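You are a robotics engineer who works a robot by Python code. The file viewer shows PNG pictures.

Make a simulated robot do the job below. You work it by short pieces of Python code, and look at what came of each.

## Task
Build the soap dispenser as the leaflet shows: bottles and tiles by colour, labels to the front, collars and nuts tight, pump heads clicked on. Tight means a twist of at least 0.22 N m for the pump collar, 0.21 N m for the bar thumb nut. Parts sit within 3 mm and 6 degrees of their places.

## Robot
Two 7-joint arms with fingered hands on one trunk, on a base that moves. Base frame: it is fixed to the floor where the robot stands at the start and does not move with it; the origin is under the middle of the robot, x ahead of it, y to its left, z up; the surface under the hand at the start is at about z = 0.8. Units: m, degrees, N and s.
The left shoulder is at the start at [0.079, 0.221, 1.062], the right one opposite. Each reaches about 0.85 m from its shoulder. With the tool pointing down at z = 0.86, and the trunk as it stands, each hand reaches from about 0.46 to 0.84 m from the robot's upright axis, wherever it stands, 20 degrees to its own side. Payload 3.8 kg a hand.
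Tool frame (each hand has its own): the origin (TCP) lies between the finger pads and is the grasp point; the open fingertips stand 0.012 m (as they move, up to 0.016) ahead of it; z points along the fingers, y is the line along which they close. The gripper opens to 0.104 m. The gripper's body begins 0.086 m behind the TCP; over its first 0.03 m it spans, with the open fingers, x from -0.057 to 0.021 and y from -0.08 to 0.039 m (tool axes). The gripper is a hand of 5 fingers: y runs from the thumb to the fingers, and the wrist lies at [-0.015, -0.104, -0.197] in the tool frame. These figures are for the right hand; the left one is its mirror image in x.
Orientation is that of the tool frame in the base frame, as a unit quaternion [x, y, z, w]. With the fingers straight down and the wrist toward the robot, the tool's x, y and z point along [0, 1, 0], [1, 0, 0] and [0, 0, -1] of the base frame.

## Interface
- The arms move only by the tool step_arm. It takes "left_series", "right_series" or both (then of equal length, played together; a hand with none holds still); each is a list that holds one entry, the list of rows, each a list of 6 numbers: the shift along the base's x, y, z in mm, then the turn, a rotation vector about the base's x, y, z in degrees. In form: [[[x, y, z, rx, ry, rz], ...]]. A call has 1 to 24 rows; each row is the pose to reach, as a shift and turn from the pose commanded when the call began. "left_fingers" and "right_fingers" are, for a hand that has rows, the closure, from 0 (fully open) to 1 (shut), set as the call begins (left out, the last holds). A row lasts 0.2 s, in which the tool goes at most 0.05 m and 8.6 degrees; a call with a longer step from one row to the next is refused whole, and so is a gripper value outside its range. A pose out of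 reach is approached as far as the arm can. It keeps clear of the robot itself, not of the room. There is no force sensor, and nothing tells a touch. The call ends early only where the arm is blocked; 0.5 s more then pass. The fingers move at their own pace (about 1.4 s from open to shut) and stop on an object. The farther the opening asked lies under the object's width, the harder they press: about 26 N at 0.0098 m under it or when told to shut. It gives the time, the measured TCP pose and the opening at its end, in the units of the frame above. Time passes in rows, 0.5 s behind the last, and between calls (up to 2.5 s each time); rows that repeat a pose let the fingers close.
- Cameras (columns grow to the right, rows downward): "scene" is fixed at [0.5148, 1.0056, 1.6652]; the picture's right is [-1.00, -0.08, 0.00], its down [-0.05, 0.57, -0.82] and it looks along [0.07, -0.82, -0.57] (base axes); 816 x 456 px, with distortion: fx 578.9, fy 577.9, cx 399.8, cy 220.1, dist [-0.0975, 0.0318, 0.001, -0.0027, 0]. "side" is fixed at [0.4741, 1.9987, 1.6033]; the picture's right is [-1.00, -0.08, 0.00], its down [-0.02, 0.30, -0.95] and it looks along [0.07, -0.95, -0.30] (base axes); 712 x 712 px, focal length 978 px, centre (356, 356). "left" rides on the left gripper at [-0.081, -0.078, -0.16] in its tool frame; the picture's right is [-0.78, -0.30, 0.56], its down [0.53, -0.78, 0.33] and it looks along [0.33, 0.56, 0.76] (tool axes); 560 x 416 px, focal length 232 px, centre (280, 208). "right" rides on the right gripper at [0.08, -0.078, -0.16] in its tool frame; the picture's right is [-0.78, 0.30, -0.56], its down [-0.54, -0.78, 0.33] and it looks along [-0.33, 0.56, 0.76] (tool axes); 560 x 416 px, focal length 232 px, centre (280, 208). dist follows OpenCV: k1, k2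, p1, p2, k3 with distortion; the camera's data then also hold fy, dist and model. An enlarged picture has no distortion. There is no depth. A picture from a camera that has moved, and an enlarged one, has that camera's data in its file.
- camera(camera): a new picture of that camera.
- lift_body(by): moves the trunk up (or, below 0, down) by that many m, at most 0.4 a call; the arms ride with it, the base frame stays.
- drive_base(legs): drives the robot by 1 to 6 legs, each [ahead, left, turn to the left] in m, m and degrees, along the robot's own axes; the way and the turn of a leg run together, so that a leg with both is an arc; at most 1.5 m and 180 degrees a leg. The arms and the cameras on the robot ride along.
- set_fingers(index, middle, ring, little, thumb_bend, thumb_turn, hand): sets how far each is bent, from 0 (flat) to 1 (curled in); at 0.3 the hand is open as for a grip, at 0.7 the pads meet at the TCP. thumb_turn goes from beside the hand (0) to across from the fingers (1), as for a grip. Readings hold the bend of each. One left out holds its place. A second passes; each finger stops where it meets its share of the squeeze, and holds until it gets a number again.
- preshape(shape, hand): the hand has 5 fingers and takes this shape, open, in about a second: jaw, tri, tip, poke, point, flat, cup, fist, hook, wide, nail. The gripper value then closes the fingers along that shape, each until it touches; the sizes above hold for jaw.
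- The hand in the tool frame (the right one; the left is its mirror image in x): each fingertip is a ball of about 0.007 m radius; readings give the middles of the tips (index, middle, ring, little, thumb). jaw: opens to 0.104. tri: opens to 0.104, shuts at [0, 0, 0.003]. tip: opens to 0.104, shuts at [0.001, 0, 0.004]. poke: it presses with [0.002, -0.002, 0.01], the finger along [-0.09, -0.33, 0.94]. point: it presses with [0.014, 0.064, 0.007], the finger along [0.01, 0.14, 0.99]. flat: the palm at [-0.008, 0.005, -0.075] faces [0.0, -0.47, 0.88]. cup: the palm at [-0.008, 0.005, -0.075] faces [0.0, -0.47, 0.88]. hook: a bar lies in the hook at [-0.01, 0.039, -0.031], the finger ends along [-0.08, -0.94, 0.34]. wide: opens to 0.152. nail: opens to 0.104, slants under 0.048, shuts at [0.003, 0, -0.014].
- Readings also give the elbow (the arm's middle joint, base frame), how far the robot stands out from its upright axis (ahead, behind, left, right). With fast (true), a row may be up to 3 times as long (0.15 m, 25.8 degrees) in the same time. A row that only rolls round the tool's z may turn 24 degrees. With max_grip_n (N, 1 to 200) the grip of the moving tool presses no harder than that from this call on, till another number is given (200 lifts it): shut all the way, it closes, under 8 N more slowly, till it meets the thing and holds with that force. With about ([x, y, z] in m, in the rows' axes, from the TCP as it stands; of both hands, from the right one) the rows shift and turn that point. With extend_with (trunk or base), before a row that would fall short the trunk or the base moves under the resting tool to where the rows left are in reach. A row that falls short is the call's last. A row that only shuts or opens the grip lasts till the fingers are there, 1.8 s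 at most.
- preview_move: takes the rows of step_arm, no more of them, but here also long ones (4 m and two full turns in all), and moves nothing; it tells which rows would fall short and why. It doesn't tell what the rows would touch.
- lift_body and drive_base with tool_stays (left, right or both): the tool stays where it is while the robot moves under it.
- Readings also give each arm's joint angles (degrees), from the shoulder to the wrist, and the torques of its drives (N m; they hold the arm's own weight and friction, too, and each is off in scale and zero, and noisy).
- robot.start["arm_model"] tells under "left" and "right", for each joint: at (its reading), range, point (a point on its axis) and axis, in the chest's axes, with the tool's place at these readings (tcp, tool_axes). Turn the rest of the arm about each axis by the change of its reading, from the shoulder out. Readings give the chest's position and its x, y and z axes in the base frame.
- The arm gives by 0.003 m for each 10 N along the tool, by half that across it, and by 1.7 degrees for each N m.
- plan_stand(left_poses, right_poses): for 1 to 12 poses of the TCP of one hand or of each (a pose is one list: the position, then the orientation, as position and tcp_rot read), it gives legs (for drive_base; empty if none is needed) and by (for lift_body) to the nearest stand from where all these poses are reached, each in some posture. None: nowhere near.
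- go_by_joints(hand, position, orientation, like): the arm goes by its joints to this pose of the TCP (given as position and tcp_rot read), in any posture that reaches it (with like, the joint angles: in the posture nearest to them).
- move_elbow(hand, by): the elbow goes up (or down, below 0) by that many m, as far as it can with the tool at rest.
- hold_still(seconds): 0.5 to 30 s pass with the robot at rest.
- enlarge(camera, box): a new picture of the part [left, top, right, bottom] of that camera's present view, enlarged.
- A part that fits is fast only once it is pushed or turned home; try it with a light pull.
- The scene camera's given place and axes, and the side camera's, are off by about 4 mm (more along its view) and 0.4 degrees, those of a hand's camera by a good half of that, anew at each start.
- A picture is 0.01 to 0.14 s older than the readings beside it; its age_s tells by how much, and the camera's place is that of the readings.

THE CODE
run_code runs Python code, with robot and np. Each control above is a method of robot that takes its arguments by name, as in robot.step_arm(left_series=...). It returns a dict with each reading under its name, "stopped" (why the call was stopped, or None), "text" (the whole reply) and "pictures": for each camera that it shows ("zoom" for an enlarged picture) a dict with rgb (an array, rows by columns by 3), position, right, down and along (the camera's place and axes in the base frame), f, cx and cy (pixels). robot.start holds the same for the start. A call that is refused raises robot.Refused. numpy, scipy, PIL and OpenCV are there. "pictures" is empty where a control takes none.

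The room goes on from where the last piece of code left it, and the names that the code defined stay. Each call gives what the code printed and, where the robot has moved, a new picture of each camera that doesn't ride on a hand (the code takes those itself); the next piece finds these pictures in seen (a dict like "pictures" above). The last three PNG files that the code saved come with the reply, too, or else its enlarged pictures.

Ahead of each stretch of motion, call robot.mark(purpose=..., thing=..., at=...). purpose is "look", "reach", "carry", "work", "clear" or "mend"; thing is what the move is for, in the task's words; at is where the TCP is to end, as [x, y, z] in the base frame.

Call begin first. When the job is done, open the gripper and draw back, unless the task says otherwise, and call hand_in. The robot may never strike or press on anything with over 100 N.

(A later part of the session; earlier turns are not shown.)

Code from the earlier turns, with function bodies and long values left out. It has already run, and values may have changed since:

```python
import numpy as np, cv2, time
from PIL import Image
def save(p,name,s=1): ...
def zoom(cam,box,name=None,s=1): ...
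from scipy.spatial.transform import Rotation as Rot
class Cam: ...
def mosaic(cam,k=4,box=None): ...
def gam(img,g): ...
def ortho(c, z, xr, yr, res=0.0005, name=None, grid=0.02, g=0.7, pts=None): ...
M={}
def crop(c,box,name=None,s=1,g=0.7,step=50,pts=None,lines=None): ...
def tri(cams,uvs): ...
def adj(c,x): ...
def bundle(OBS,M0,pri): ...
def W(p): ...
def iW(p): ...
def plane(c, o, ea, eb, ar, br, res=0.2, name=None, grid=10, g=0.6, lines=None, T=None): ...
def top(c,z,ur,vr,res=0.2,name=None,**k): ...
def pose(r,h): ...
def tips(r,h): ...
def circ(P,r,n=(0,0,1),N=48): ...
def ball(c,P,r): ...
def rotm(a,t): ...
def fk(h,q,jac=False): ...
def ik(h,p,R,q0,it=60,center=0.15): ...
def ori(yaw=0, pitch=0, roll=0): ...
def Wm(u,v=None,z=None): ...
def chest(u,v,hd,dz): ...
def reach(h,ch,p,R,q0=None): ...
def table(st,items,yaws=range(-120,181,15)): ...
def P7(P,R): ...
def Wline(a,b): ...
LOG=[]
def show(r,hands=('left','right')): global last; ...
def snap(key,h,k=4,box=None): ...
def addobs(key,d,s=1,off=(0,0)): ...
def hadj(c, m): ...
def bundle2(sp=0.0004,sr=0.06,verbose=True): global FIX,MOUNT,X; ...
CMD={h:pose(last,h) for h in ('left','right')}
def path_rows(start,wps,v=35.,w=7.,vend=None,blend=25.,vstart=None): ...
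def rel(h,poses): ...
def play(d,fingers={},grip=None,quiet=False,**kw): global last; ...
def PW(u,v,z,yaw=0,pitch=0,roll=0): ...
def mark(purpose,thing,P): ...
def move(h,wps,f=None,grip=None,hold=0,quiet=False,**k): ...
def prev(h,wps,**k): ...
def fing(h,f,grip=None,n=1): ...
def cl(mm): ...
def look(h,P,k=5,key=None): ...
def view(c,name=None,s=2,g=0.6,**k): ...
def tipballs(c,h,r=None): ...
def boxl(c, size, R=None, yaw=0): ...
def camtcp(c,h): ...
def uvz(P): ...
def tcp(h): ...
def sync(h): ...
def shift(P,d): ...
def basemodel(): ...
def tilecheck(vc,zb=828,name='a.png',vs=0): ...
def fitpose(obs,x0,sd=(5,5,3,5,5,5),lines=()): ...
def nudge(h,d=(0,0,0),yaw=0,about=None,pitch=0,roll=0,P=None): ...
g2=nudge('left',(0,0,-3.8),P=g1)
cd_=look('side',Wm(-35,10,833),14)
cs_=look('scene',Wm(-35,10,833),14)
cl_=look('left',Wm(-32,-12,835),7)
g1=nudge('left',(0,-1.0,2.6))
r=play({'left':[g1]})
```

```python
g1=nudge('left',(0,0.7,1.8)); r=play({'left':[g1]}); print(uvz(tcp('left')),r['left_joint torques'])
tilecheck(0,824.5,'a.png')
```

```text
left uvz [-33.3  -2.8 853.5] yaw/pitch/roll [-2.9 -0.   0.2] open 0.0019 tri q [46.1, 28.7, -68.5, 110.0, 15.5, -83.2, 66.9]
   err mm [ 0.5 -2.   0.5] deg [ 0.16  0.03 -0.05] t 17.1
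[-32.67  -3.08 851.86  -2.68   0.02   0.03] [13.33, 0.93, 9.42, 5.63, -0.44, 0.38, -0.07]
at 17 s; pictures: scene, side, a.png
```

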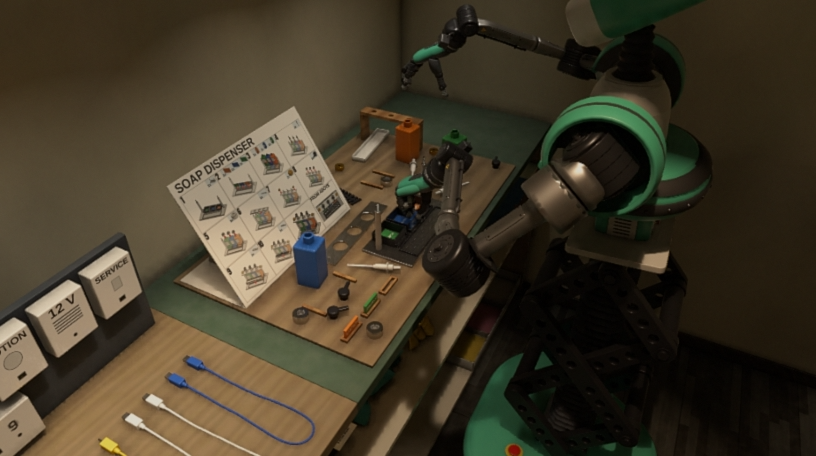

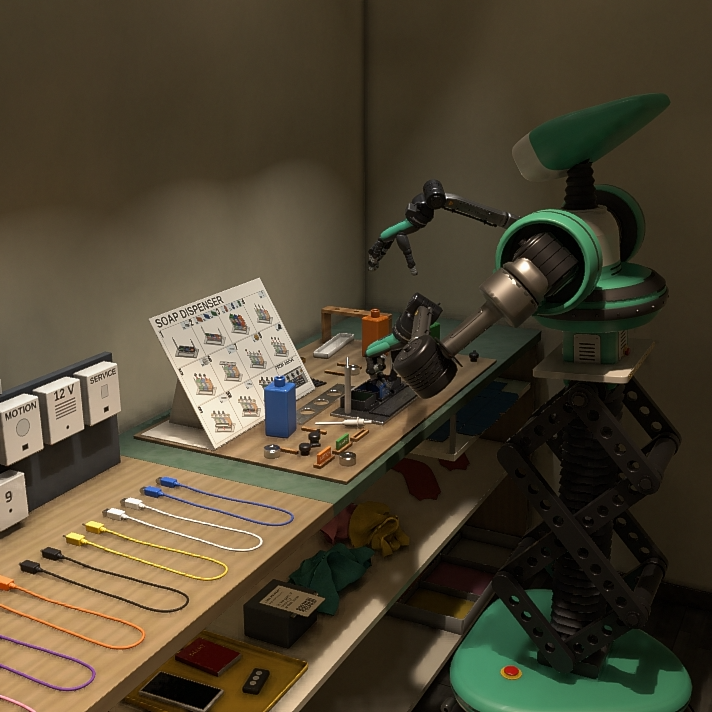

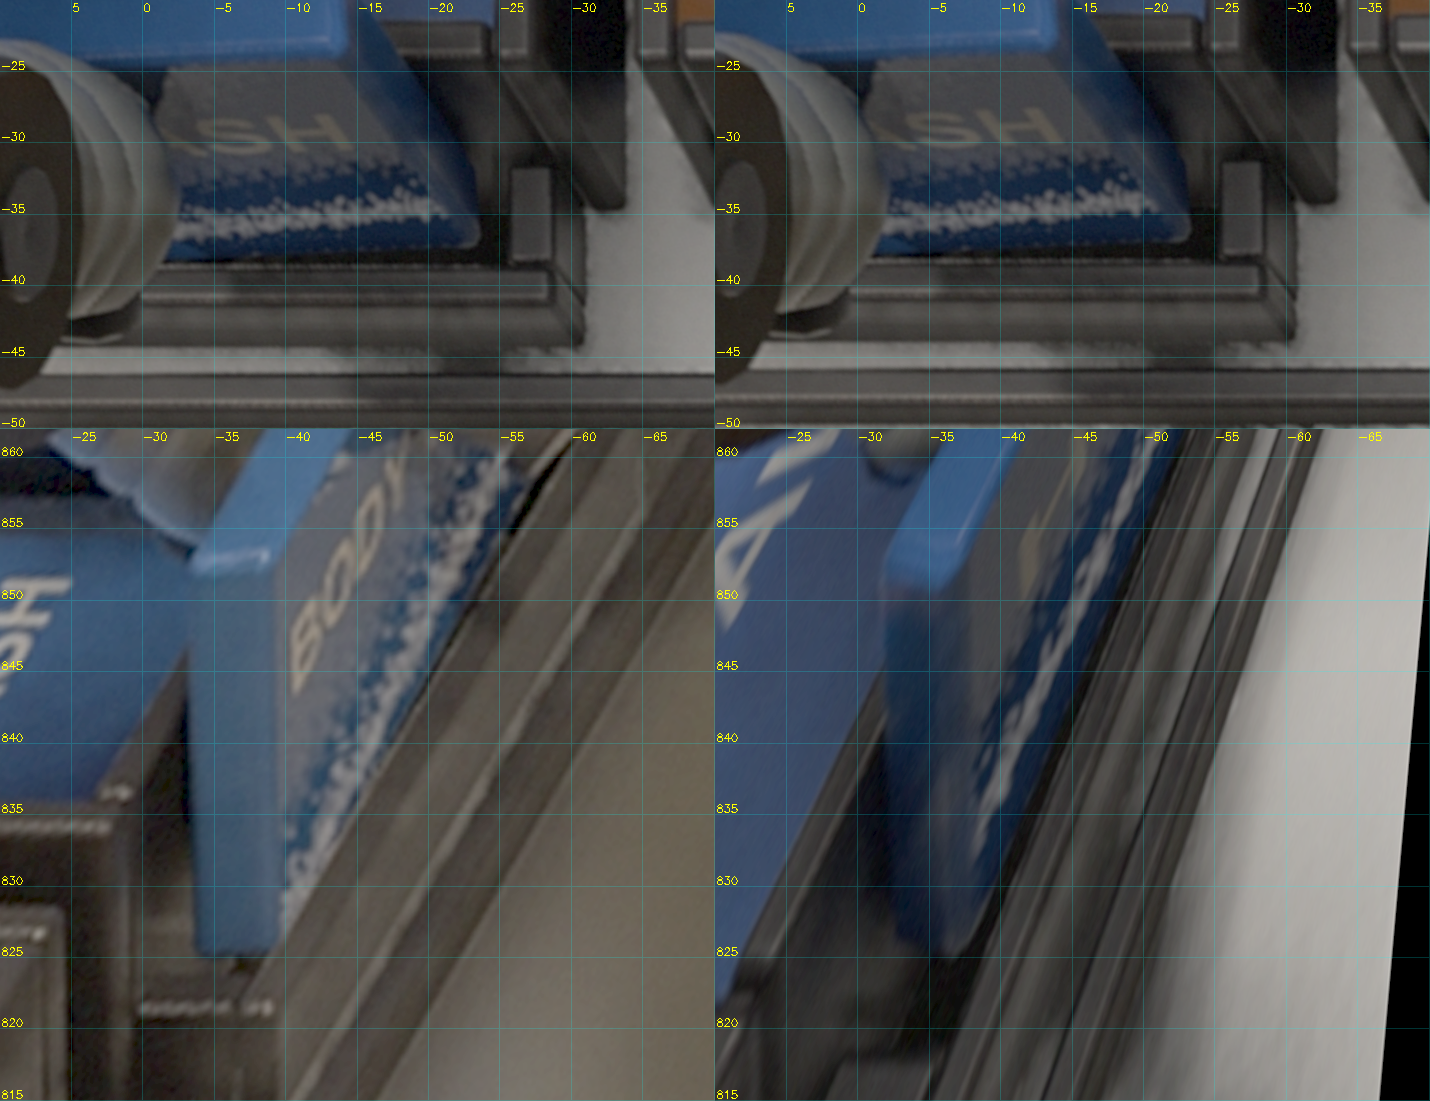

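```python
for r in LOG[-6:]: print(r['t'],r['left_fingertips'][0],r['left_fingertips'][1],r['left_fingertips'][4],r['left_bend'])
cd_=look('side',Wm(-35,10,833),16); cs_=look('scene',Wm(-35,10,833),16); cl_=look('left',Wm(-32,-12,835),7)
a=plane(cd_,[0,24.65,0],[1,0,0],[0,0,1],(-25,-50),(812,832),0.035,grid=2,g=0.45); b=plane(cs_,[0,24.65,0],[1,0,0],[0,0,1],(-25,-50),(812,832),0.035,grid=2,g=0.45)
Image.fromarray(np.hstack([a,b])).save('a.png')
```

```text
11.6 [-0.0088, 0.0058, 0.0033] [0.0083, 0.0056, 0.0041] [-0.0012, -0.0101, 0.003] [0.7, 0.7, 0.99, 1.0, 0.68, 1.0]
14.2 [-0.0088, 0.0058, 0.0033] [0.0083, 0.0056, 0.0041] [-0.0012, -0.0101, 0.003] [0.7, 0.7, 1.0, 1.0, 0.68, 1.0]
15.0 [-0.0088, 0.0058, 0.0033] [0.0083, 0.0056, 0.0041] [-0.0012, -0.0101, 0.003] [0.7, 0.7, 1.0, 1.0, 0.68, 1.0]
16.2 [-0.0082, 0.0063, 0.0041] [0.0092, 0.0049, 0.004] [-0.0012, -0.0101, 0.003] [0.7, 0.71, 1.0, 1.0, 0.68, 1.0]
16.7 [-0.0079, 0.0074, 0.0044] [0.0081, 0.0043, 0.0036] [-0.0012, -0.0101, 0.003] [0.7, 0.71, 1.0, 1.0, 0.68, 1.0]
17.1 [-0.0079, 0.0074, 0.0044] [0.0081, 0.0043, 0.0036] [-0.0012, -0.0101, 0.003] [0.7, 0.7, 1.0, 1.0, 0.68, 1.0]
at 17 s; pictures: a.png
```

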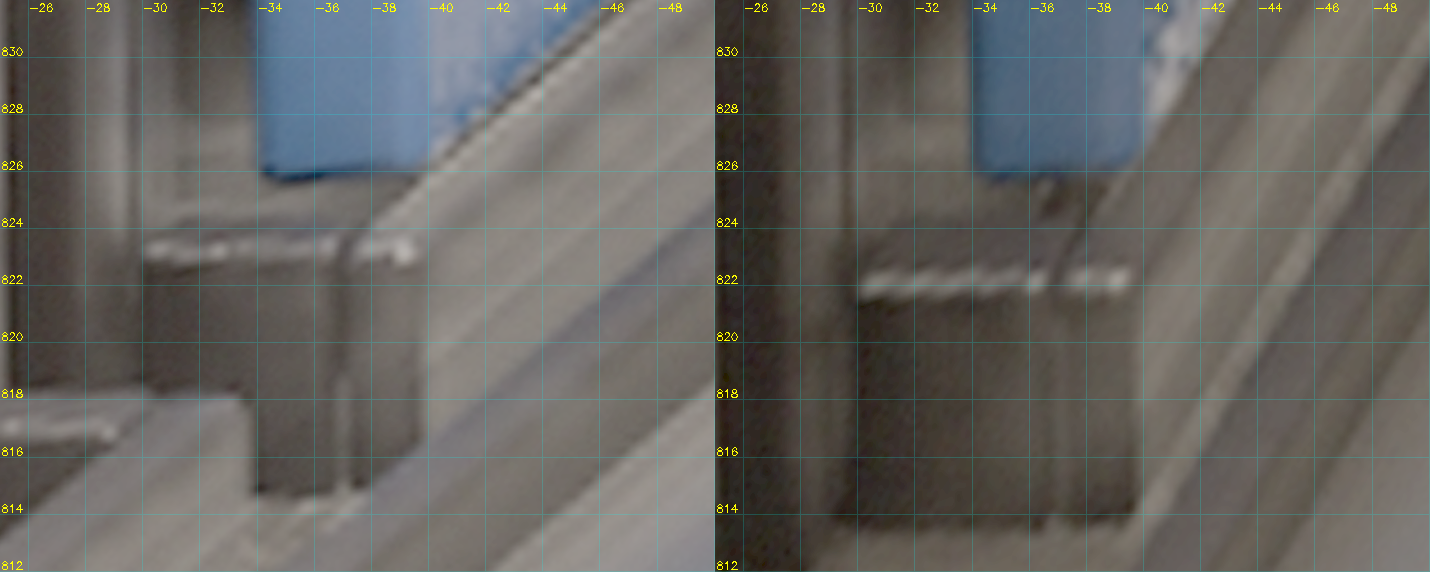

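```python
g1=nudge('left',(0,-1.1,0),-2.6,about=Wm(-35,-22,830)); r=play({'left':[g1]}); print(uvz(tcp('left')),r['left_joint torques'],r['left_fingertips'])
def tilecheck2(vs=0,name='a.png',zb=824.8):
    cd_=look('side',Wm(-35,vs+10,833),16); cs_=look('scene',Wm(-35,vs+10,833),16); cl_=look('left',Wm(-32,vs-12,835),7)
    a=plane(cd_,[0,vs+24.65,0],[1,0,0],[0,0,1],(-25,-50),(816,836),0.05,grid=2,g=0.45); b=plane(cs_,[0,vs+24.65,0],[1,0,0],[0,0,1],(-25,-50),(816,836),0.05,grid=2,g=0.45)
    c=top(cl_,zb,(-45,-25),(vs-35,vs+15),0.05,grid=2)
    Image.fromarray(np.vstack([np.hstack([a,b]),c])).save(name)
tilecheck2()
```

```text
left uvz [-32.3  -1.9 853.9] yaw/pitch/roll [-5.3 -0.1 -0.1] open 0.0018 tri q [46.3, 29.3, -68.5, 110.0, 16.5, -81.4, 64.7]
   err mm [0.6 0.1 0.9] deg [-0.09  0.07  0.13] t 17.6
[-33.76  -2.64 852.07  -5.27   0.     0.12] [14.26, 0.99, 8.92, 5.5, -0.48, 0.35, -0.03] [[-0.0079, 0.0074, 0.0044], [0.0081, 0.0043, 0.0036], [0.0255, -0.004, -0.0664], [0.0373, -0.0062, -0.071], [-0.0012, -0.0101, 0.003]]
at 18 s; pictures: scene, side, a.png
```

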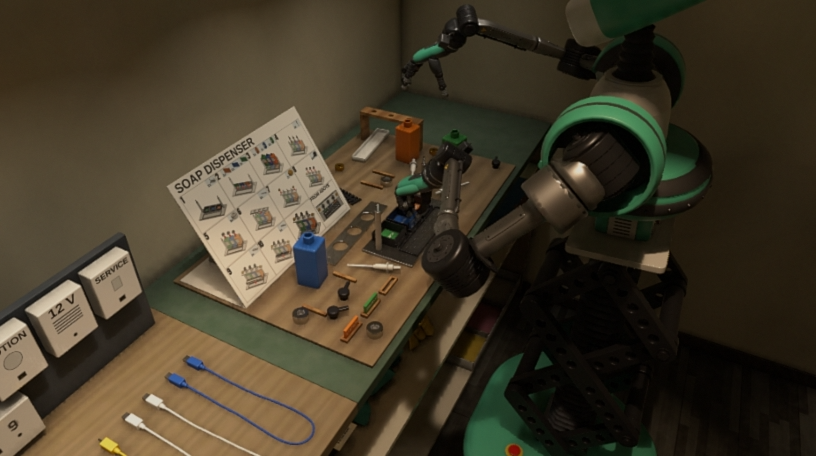

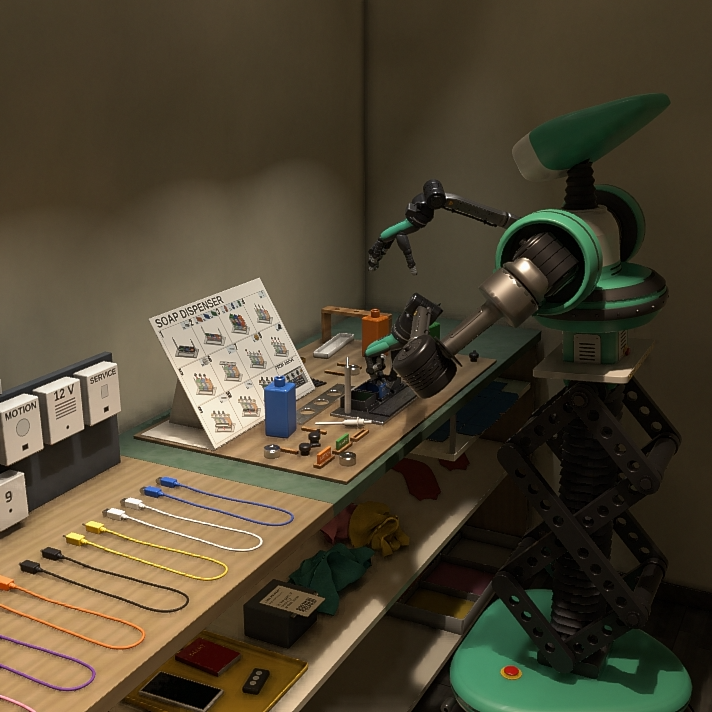

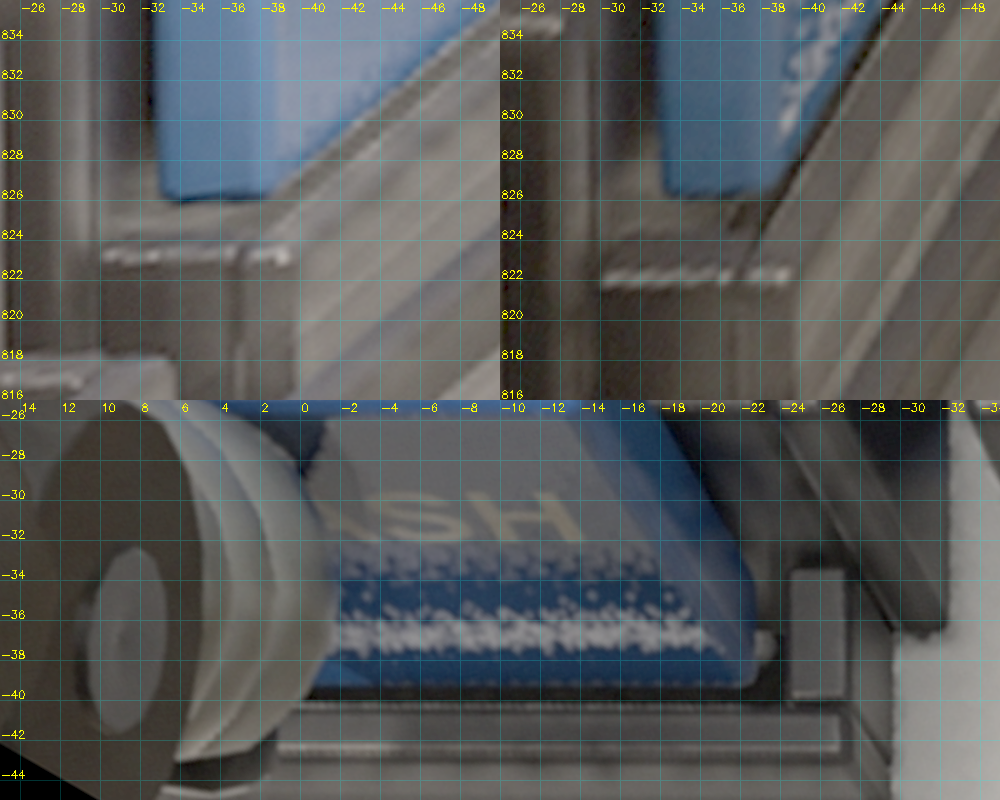

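```python
g1=nudge('left',(0.9,-0.4,-0.5)); r=play({'left':[g1]}); tilecheck2(name='a.png')
r=fing('left',cl(11)); print(r['left_fingertips'],r['left_joint torques'])
cs_=look('scene',Wm(-35,10,833),14); view(cs_,'b.png',s=1.2,g=0.45);
```

```text
left uvz [-32.2  -3.7 852.2] yaw/pitch/roll [-5.3 -0.2 -0. ] open 0.0018 tri q [46.4, 29.2, -68.4, 109.8, 16.7, -81.3, 64.5]
   err mm [-0.3 -1.2 -0.3] deg [-0.02  0.16  0.13] t 18.0
left uvz [-31.6  -4.6 852.9] yaw/pitch/roll [-5.3 -0.1 -0.1] open 0.0106 tri q [46.4, 29.2, -68.4, 109.7, 16.6, -81.2, 64.6]
   err mm [ 0.4 -2.2  0.4] deg [-0.09  0.07  0.13] t 19.3
[[-0.0091, 0.0125, 0.0036], [0.0088, 0.0128, 0.0034], [0.0252, -0.0054, -0.0613], [0.0364, -0.0089, -0.066], [-0.0004, -0.013, 0.0032]] [14.26, 0.57, 9.59, 6.11, -0.57, 0.31, -0.04]
at 19 s; pictures: scene, side, a.png, b.png
```

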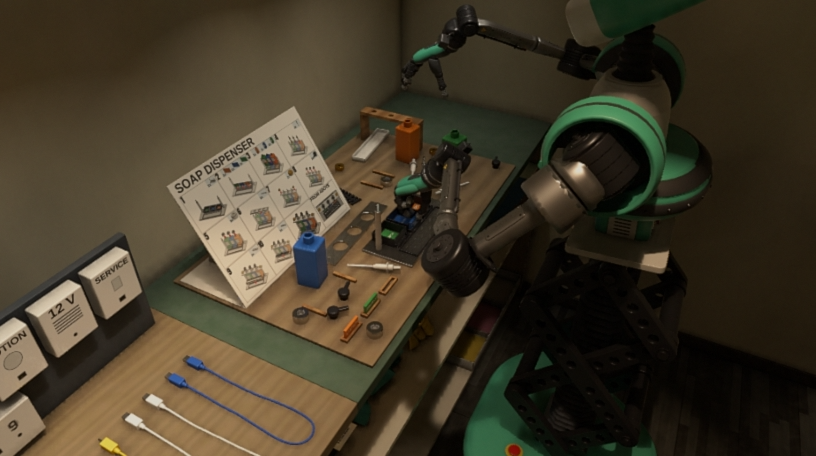

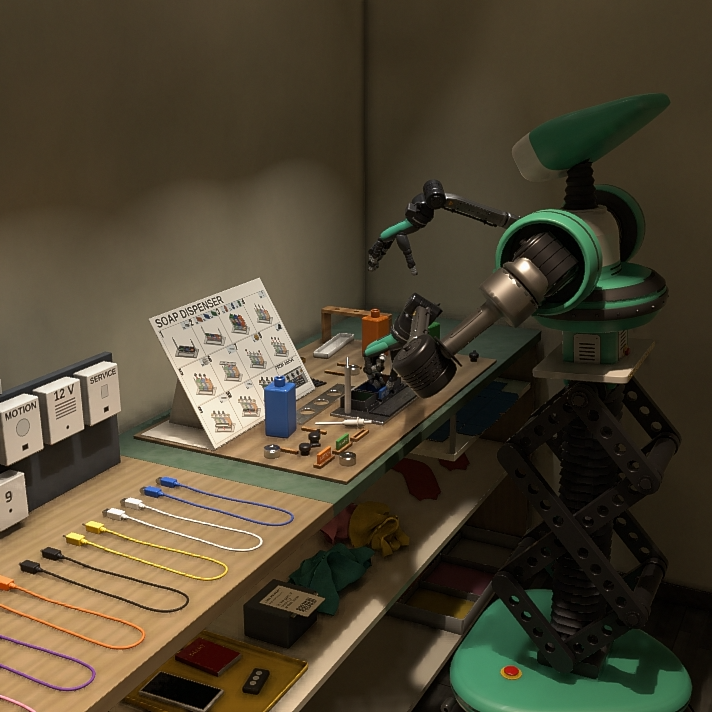

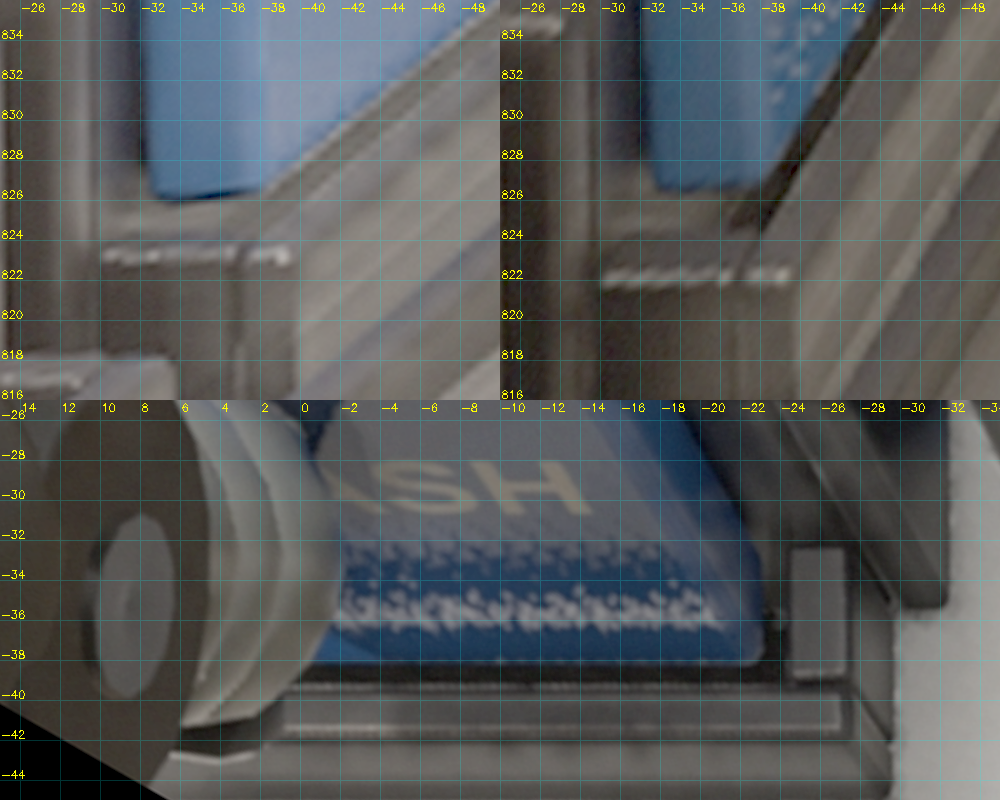

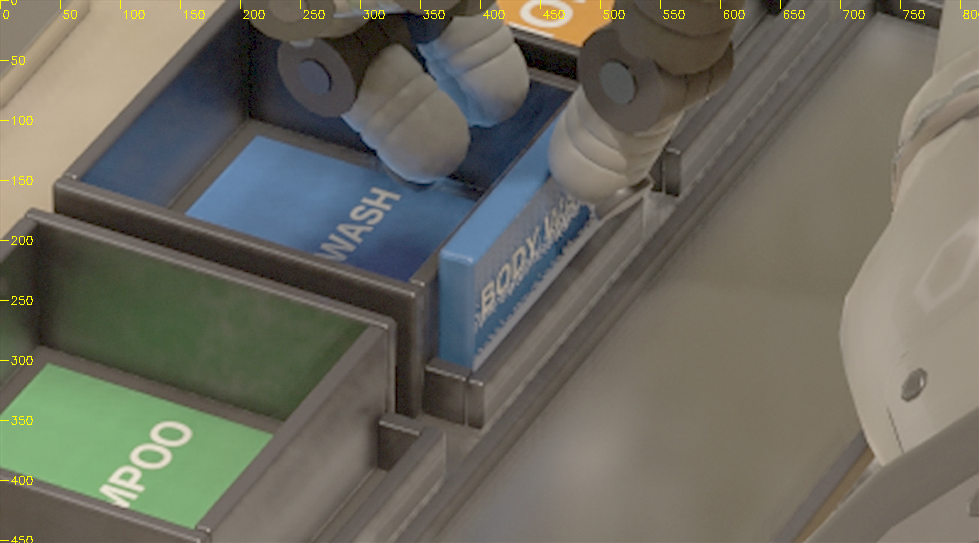

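```python
def capsule(a,b,ra,rb,n=None):
    a=np.array(a,float);b=np.array(b,float); n=n or max(2,int(np.linalg.norm(b-a)/7)+1); t=np.linspace(0,1,n)[:,None]
    return np.hstack([a+(b-a)*t,ra+(rb-ra)*t])
MCP=[(13,29,-78),(-8,35,-78),(-28,31,-76),(-47,25,-72)]
LEN=[(48,24,15),(48,27,15),(47,27,15),(41,22,15)]
def finger(i,tip,curled):
    m=np.array(MCP[i],float); tip=np.array(tip,float); l1,l2,l3=LEN[i]
    if curled:
        pip=m+np.array([0.45*(tip[0]-m[0]),-4,0]); pip[2]=m[2]+np.sqrt(l1**2-np.sum((pip-m)[:2]**2))*0.93; dip=tip+np.array([-1,7,14])
    else:
        s=np.radians(np.interp(tip[1],[6,19,59],[-48,-38,20 if i==0 else -15])); dip=tip-l3*np.array([0,np.sin(s),np.cos(s)])
        d=dip-m; D=min(np.linalg.norm(d),l1+l2-0.01); e=d/np.linalg.norm(d); a=(l1*l1-l2*l2+D*D)/(2*D); n=np.array([0,e[2],-e[1]]); n/=np.linalg.norm(n)
        pip=m+a*e+np.sqrt(max(l1*l1-a*a,0))*n
    t2=tip+(tip-dip)/np.linalg.norm(tip-dip)*2
    return np.vstack([capsule(m,pip,9.5,8.5),capsule(pip,dip,8.5,8),capsule(dip,t2,8,7)])
def handmodel(h,shape,opening=None,tipsmm=None):
    """spheres (x,y,z,r) in mm in the tool frame"""
    y=7+(opening or 0)/2
    if tipsmm is None:
        cur=[(-8,-6,-58),(-25.5,-6,-58),(-37,-8,-64)]
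        T={'tri':[(9,y,4),(-8.7,y,4),cur[1],cur[2]],'jaw':[(6,y,4),(-11,y,4),(-27.5,y,0),(-42.5,y,-15)],'tip':[(1,y,4)]+cur}[shape]+[(0,-y,3)]
    else:
        T=np.array(tipsmm,float).copy()
        if h=='left': T[:,0]*=-1
    S=[finger(i,T[i],T[i][2]<-35) for i in range(4)]
    t=np.array(T[4],float); s=np.radians(np.interp(-t[1],[8,20,59],[38,30,-15])); ip=t-np.array([0,17*np.sin(s),17*np.cos(s)]); cmc=np.array([8,-29,-92.]); mp=ip+(cmc-ip)*0.44+np.array([0,np.interp(-t[1],[8,59],[-7,0]),0])
    S+=[capsule(cmc,mp,14,11),capsule(cmc*0.6+mp*0.4,cmc*0.5+mp*0.5,15,15),capsule(mp,ip,10,9),capsule(ip,t+(t-ip)/17*2.5,8.5,7.5)]
    for m,xw in zip(MCP,(4,-8,-20,-32)): S.append(capsule(np.array(m)+[0,-6,-6],(xw,-42,-119),11,14))
    S+=[capsule((-15,-57,-134),(-15,-80,-165),30,32),capsule((-15,-104,-197),(-15,-104,-197.1),42,42),np.array([[88,-86,-170,22.]])]
    S=np.vstack(S)
    if h=='left': S[:,0]*=-1
    return S
def handW(S,P): return np.hstack([P[0]+P[1].apply(S[:,:3]/1000),S[:,3:]/1000])
S=handW(handmodel('left','tri',tipsmm=np.array(last['left_fingertips'])*1000),tcp('left'))
for cam,n,k in (('side','a.png',6),('scene','b.png',4)):
    c=look(cam,Wm(-60,10,930),k); a=view(c,s=1.2,g=0.5); b=view(c,s=1.2,g=0.5,lines=[ball(c,s[:3],s[3]) for s in S])
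    Image.fromarray(np.hstack([a,b]) if cam=='side' else np.vstack([a,b])).save(n)
```

```text
at 19 s; pictures: a.png, b.png
```

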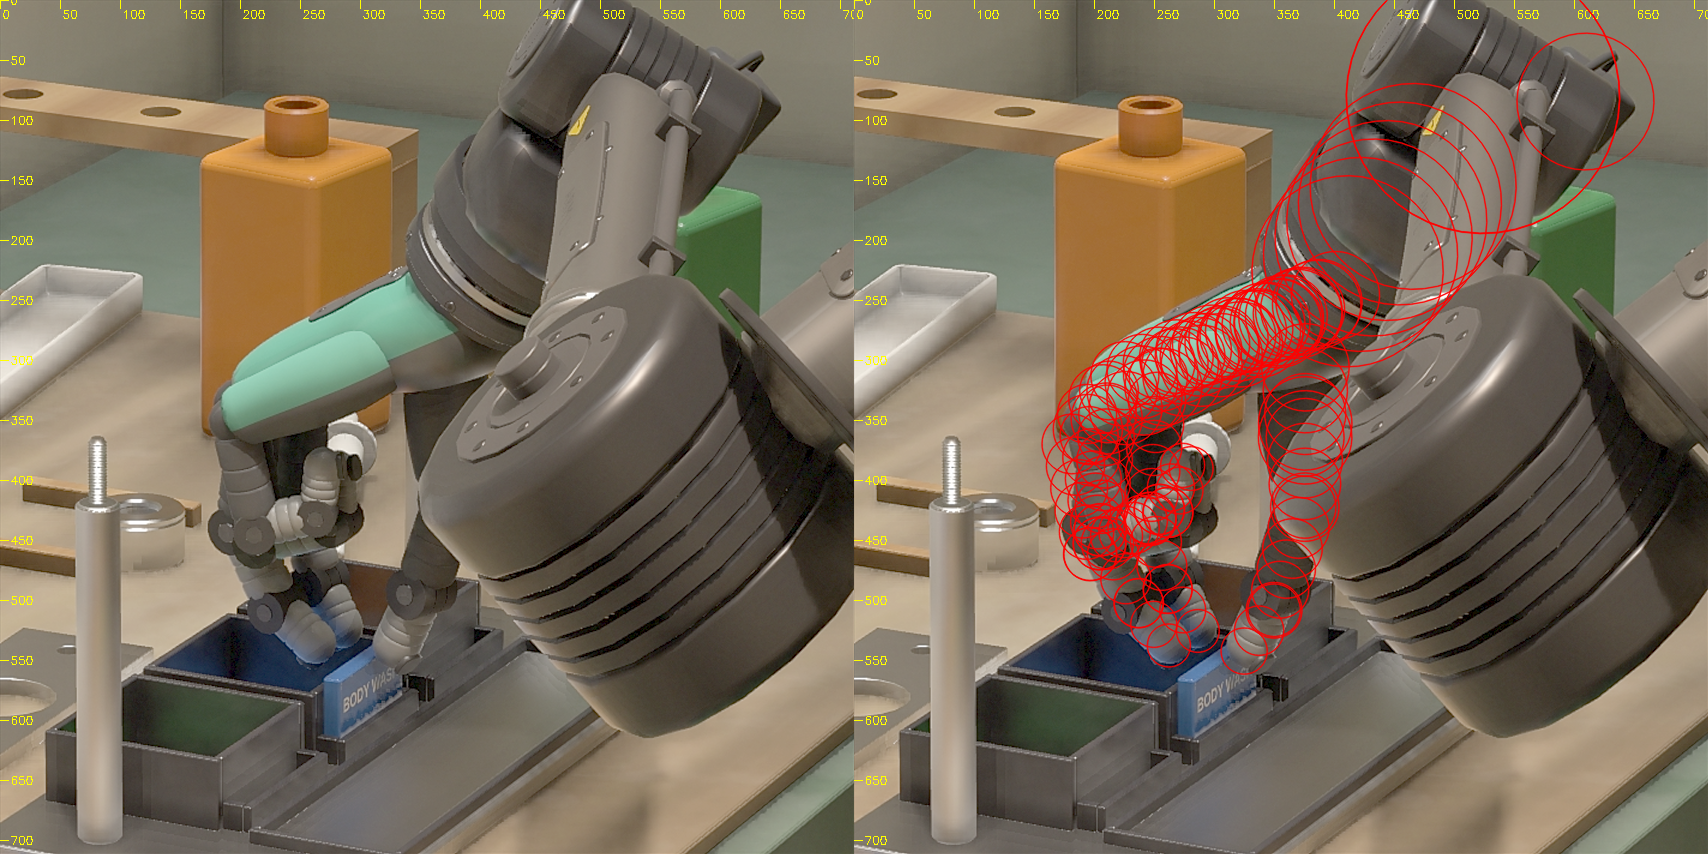

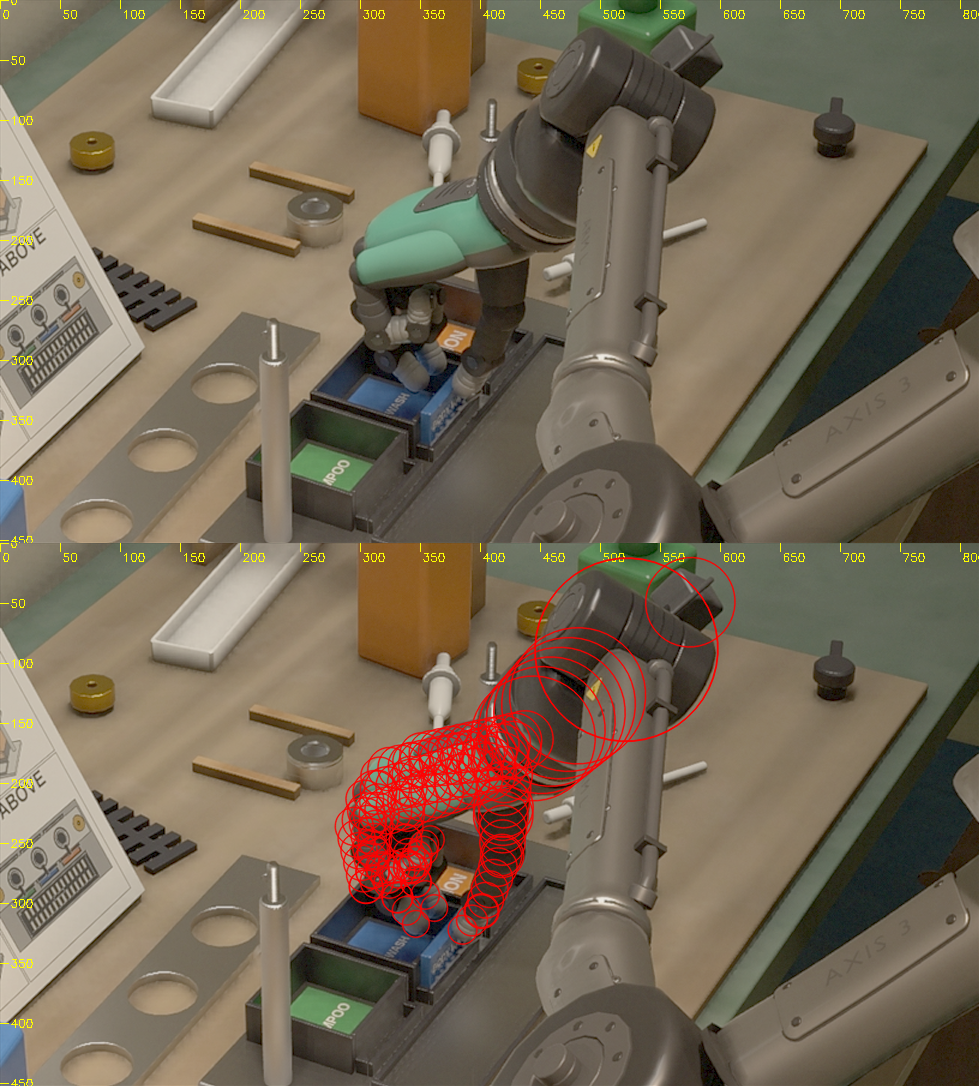

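```python
MCP[2]=(-28,29,-77); MCP[3]=(-47,22,-73)
OB={}
def obox(n,c,size,yaw=0,R=None): OB[n]=('box',np.array(c,float),np.array(size,float)/2,(R or Rot.from_euler('z',yaw,degrees=True)).as_matrix())
def ocyl(n,u,v,z0,z1,r): OB[n]=('cyl',np.array([u,v,(z0+z1)/2]),r,(z1-z0)/2)
def sdf(o,Q):
    if o[0]=='box':
        q=np.abs((Q-o[1])@o[3])-o[2]; return np.linalg.norm(np.maximum(q,0),axis=-1)+np.minimum(q.max(-1),0)
    d=Q-o[1]; q=np.stack([np.hypot(d[...,0],d[...,1])-o[2],np.abs(d[...,2])-o[3]],-1); return np.linalg.norm(np.maximum(q,0),axis=-1)+np.minimum(q.max(-1),0)
def clear(S,P,skip=(),n=3):
    Q=iW(P[0]+P[1].apply(S[:,:3]/1000))*1000; out=[]
    for k,o in OB.items():
        if any(k.startswith(s) for s in skip): continue
        d=sdf(o,Q)-S[:,3]; i=d.argmin(); out.append((round(float(d[i]),1),k,tuple(int(a) for a in S[i,:3])))
    return sorted(out)[:n]
def clearpath(S,rows,skip=(),n=4):
    best={}
    for i,P in enumerate(rows):
        for d,k,s in clear(S,P,skip,8):
            if k not in best or d<best[k][0]: best[k]=(d,k,s,i)
    return sorted(best.values())[:n]
obox('board',(90,0,796.5),(500,860,20)); obox('base',(-31.3,0,810.5),(132,278,8)); obox('pockets',(-0.35,0,826.5),(62,199,24)); obox('slots',(-36,0,819),(10,192,9))
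for n,v in (('L',120.3),('R',-120.3)): ocyl('post'+n,-0.35,v,814,927,8); ocyl('stud'+n,-0.35,v,927,947.3,3)
obox('rack',(230.5,-374,900),(199,40,10)); obox('rack1',(136,-374,855),(10,40,98)); obox('rack2',(325,-374,855),(10,40,98))
# leaflet: lower edge and the upper right corner from R0 and S0
c=look('scene',Wm(250,0,1050),4); view(c,'a.png',s=1.2); cS1=c
c=look('side',Wm(250,0,1050),4); view(c,'b.png',s=1); cD1=c
for off,roll in ((0,0),(8,0),(11,0),(11,4),(8,6),(11,7)):
    print(off,roll,clear(handmodel('left','tri',6),PW(-33,68.4-off,852,0,0,roll),skip=('pockets','slots')))
```

```text
0 0 [(-5.8, 'postL', (47, 22, -73)), (-0.6, 'studL', (47, 22, -73)), (25.0, 'base', (0, -8, 5))]
8 0 [(-0.8, 'postL', (47, 22, -73)), (4.4, 'studL', (47, 22, -73)), (25.0, 'base', (0, -8, 5))]
11 0 [(1.6, 'postL', (47, 22, -73)), (6.8, 'studL', (47, 22, -73)), (25.0, 'base', (0, -8, 5))]
11 4 [(6.2, 'postL', (47, 22, -73)), (11.1, 'studL', (47, 22, -73)), (24.5, 'base', (-9, 8, 5))]
8 6 [(6.1, 'postL', (47, 22, -73)), (10.9, 'studL', (47, 22, -73)), (24.2, 'base', (-9, 8, 5))]
11 7 [(10.1, 'postL', (47, 22, -73)), (14.8, 'studL', (47, 22, -73)), (24.0, 'base', (-9, 8, 5))]
at 19 s; pictures: a.png, b.png
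```

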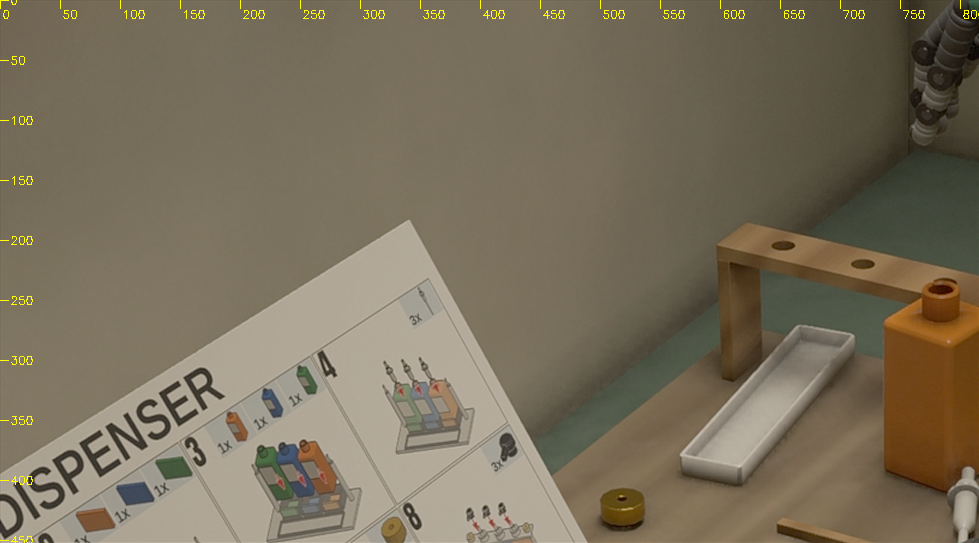

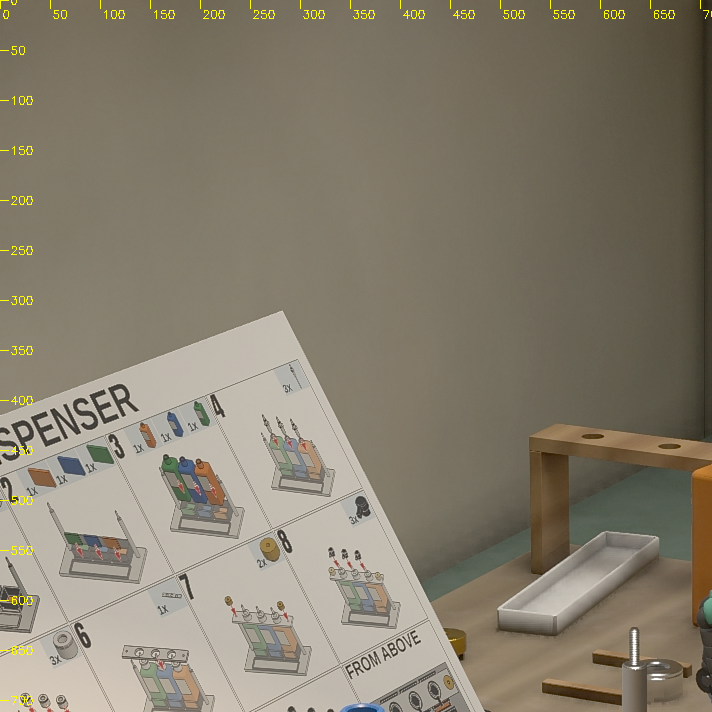

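```python
LT=iW(tri([cS1,cD1,M['R0']],[(409/1.2,220/1.2),(283,311),(1793,415)]))*1000; print('leaflet top',LT)
lb=np.array([151,213,812.]); e=np.array([LT[0]-151,0,LT[2]-812]); Ln=np.linalg.norm(e); e/=Ln
obox('leaflet',lb+e*Ln/2,(4,421,Ln),R=Rot.from_euler('y',np.degrees(np.arctan2(e[0],e[2])),degrees=True))
obox('b_blue',(79.5,278.8,862.5),(54,54,112),10); ocyl('b_blueN',79.5,278.8,918,935,11.5)
obox('b_green',(-4.5,-313.7,862.5),(54,54,112),-10); ocyl('b_greenN',-4.5,-313.7,918,935,11.5)
obox('b_orange',(142,-309.8,862.5),(54,54,112),-8); ocyl('b_orangeN',142,-309.8,918,935,11.5)
for n,(u,v) in {'colA':(31.9,391.5),'colB':(-122.8,354.8),'colC':(127.1,-152.6)}.items(): ocyl(n,u,v,806,826.6,17)
for n,(u,v) in {'nutR':(84.3,-374.1),'nutL':(286.8,-158.9)}.items(): ocyl(n,u,v,806,824,13)
for n,(u,v) in {'head1':(-12.9,295.6),'head2':(-24,354.1),'head3':(-110.4,-388.8)}.items(): ocyl(n,u,v,806,829,13)
g=PW(-79.2,297.5-10+1.2,835.3,0,0,4)
wps=[PW(-34,-2,875,-4),PW(-72,30,885,0),PW(-80,250,885,0,0,3),PW(-79.2,288.7,862,0,0,4),g]
rows=path_rows(CMD['left'],wps,blend=18); print(len(rows),clearpath(handmodel('left','tri',22),rows,('pockets',)))
mark('reach','green tile',g)
r=play({'left':rows},{'left':cl(22)}); print(uvz(tcp('left')))
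cl_=look('left',Wm(-80,285,830),5); cd_=look('side',Wm(-80,290,835),14)
a=top(cl_,835,(-100,-60),(255,325),0.1,grid=5); b=view(cd_,s=1,g=0.5)[150:550]
Image.fromarray(np.hstack([a,b])).save('a.png'); print(r['left_fingertips'])
```

```text
leaflet top [ 300.2775    3.0421 1072.4527]
12 [(15.6, 'board', (-9, 16, 5), 11), (16.4, 'postL', (8, 41, -30), 4), (21.7, 'head1', (8, 27, -7), 11), (22.5, 'studL', (8, 40, -38), 4)]
left uvz [-78.6 291.3 838.1] yaw/pitch/roll [-0.2  0.1  3.8] open 0.0221 tri q [30.5, 81.8, -58.0, 124.7, 27.5, -49.8, 63.2]
   err mm [0.6 2.6 2.8] deg [-0.18 -0.05 -0.22] t 22.3
[-78.71 289.5  837.04  -0.18   0.07   3.89]
[[-0.0087, 0.0178, 0.0033], [0.0086, 0.0178, 0.0033], [0.0257, -0.0071, -0.0547], [0.0362, -0.0082, -0.0621], [-0.0001, -0.0192, 0.0028]]
at 22 s; pictures: scene, side, a.png
```

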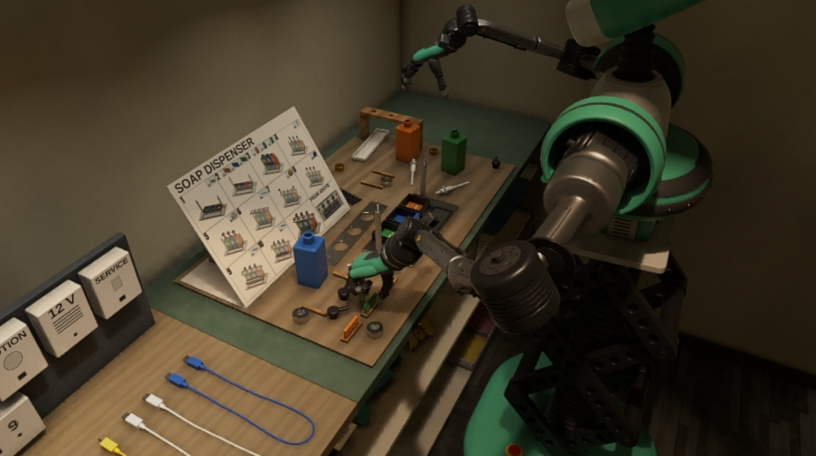

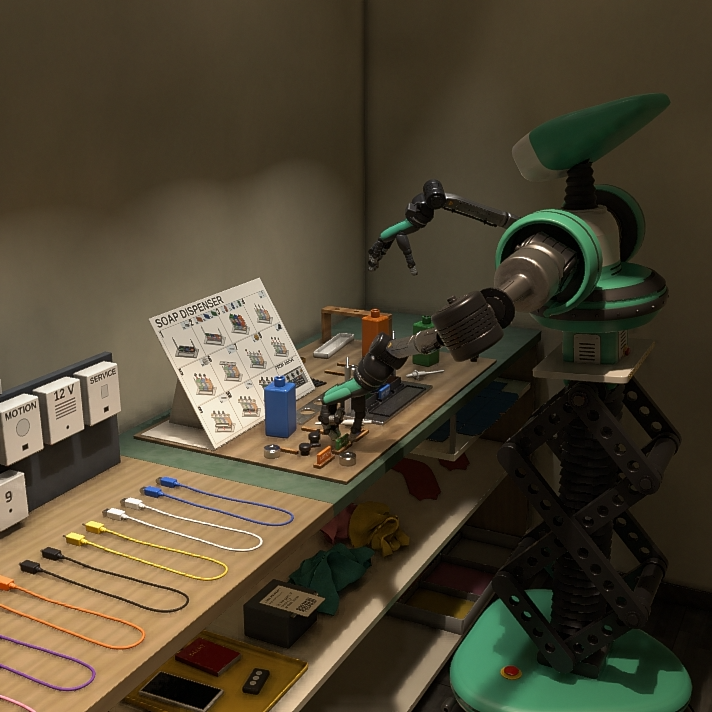

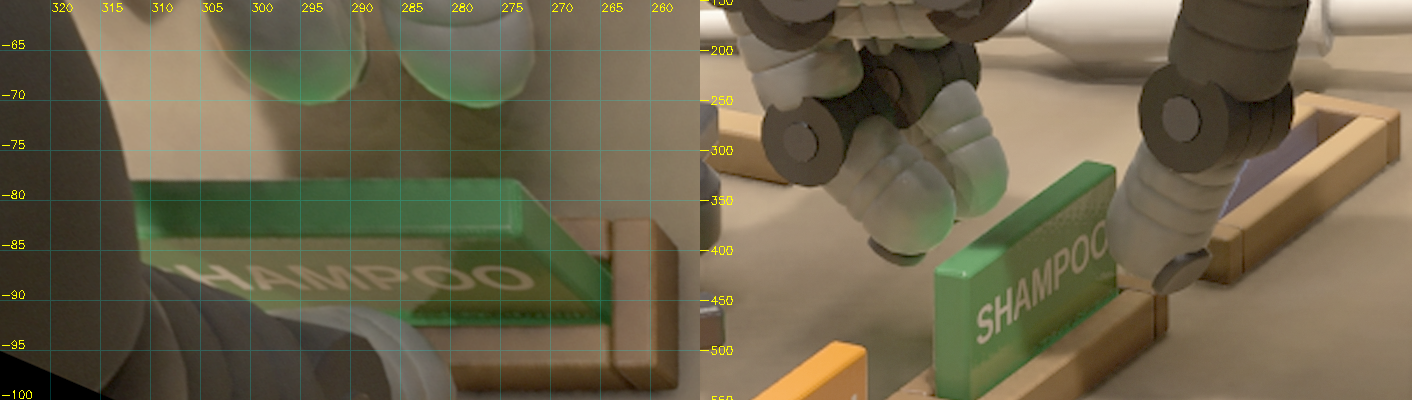

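```python
r=play({'left':[nudge('left',(0,-2.3,-1.6))]},quiet=True)
r=fing('left',1.0,grip=12); print(r['left_fingertips']); Pg=tcp('left'); print(uvz(Pg))
cl_=look('left',Wm(-80,285,830),5); cd_=look('side',Wm(-80,290,835),14)
a=top(cl_,835,(-100,-60),(255,325),0.1,grid=5); b=view(cd_,s=1,g=0.5)[150:550]
Image.fromarray(np.hstack([a,b])).save('a.png')
c0=uvz(CMD['left']); g=PW(-35.0,68.4-9.5+0.5,855,0,0,4)
wps=[PW(c0[0],c0[1],868,0,0,4),PW(-80,255,885,0,0,4),PW(-78,70,880,0,0,4),PW(-52,59.4,864,0,0,4),g]
rows=path_rows(CMD['left'],wps,blend=16,vend=6); print(len(rows),clearpath(handmodel('left','tri',6),rows,('pockets',)))
mark('carry','green tile',g)
r=play({'left':rows}); print(uvz(tcp('left')),r['left_fingertips'])
tilecheck2(68.4,'b.png',827)
```

```text
left uvz [-77.3 287.  836. ] yaw/pitch/roll [-0.1 -0.1  3.9] open 0.0014 tri q [30.4, 81.1, -58.1, 124.6, 27.0, -50.4, 63.2]
   err mm [1.9 0.6 2.3] deg [-0.06  0.13 -0.11] t 24.2
[[-0.0089, 0.0067, 0.0036], [0.0094, 0.0065, 0.0039], [0.0243, -0.0071, -0.0553], [0.0372, -0.008, -0.0634], [-0.0004, -0.0097, 0.0033]]
[-77.71 286.92 834.8   -0.2   -0.07   4.05]
11 [(6.0, 'postL', (47, 22, -73), 10), (10.4, 'studL', (47, 22, -73), 10), (18.9, 'slots', (-9, 8, 5), 10), (27.5, 'base', (-9, 8, 5), 10)]
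left uvz [-33.7  59.  853.6] yaw/pitch/roll [-0.2 -0.2  4. ] open 0.0009 tri q [44.4, 36.5, -66.1, 114.7, 16.1, -84.8, 65.1]
   err mm [ 1.3 -0.4 -1.4] deg [ 0.01  0.23 -0.21] t 26.8
[-34.73  59.17 852.05  -0.17  -0.29   4.02] [[-0.0083, 0.0077, 0.0034], [0.0097, 0.0062, 0.0031], [0.0247, -0.0048, -0.0656], [0.0376, -0.005, -0.0716], [-0.0006, -0.0096, 0.003]]
at 27 s; pictures: scene, side, a.png, b.png
```

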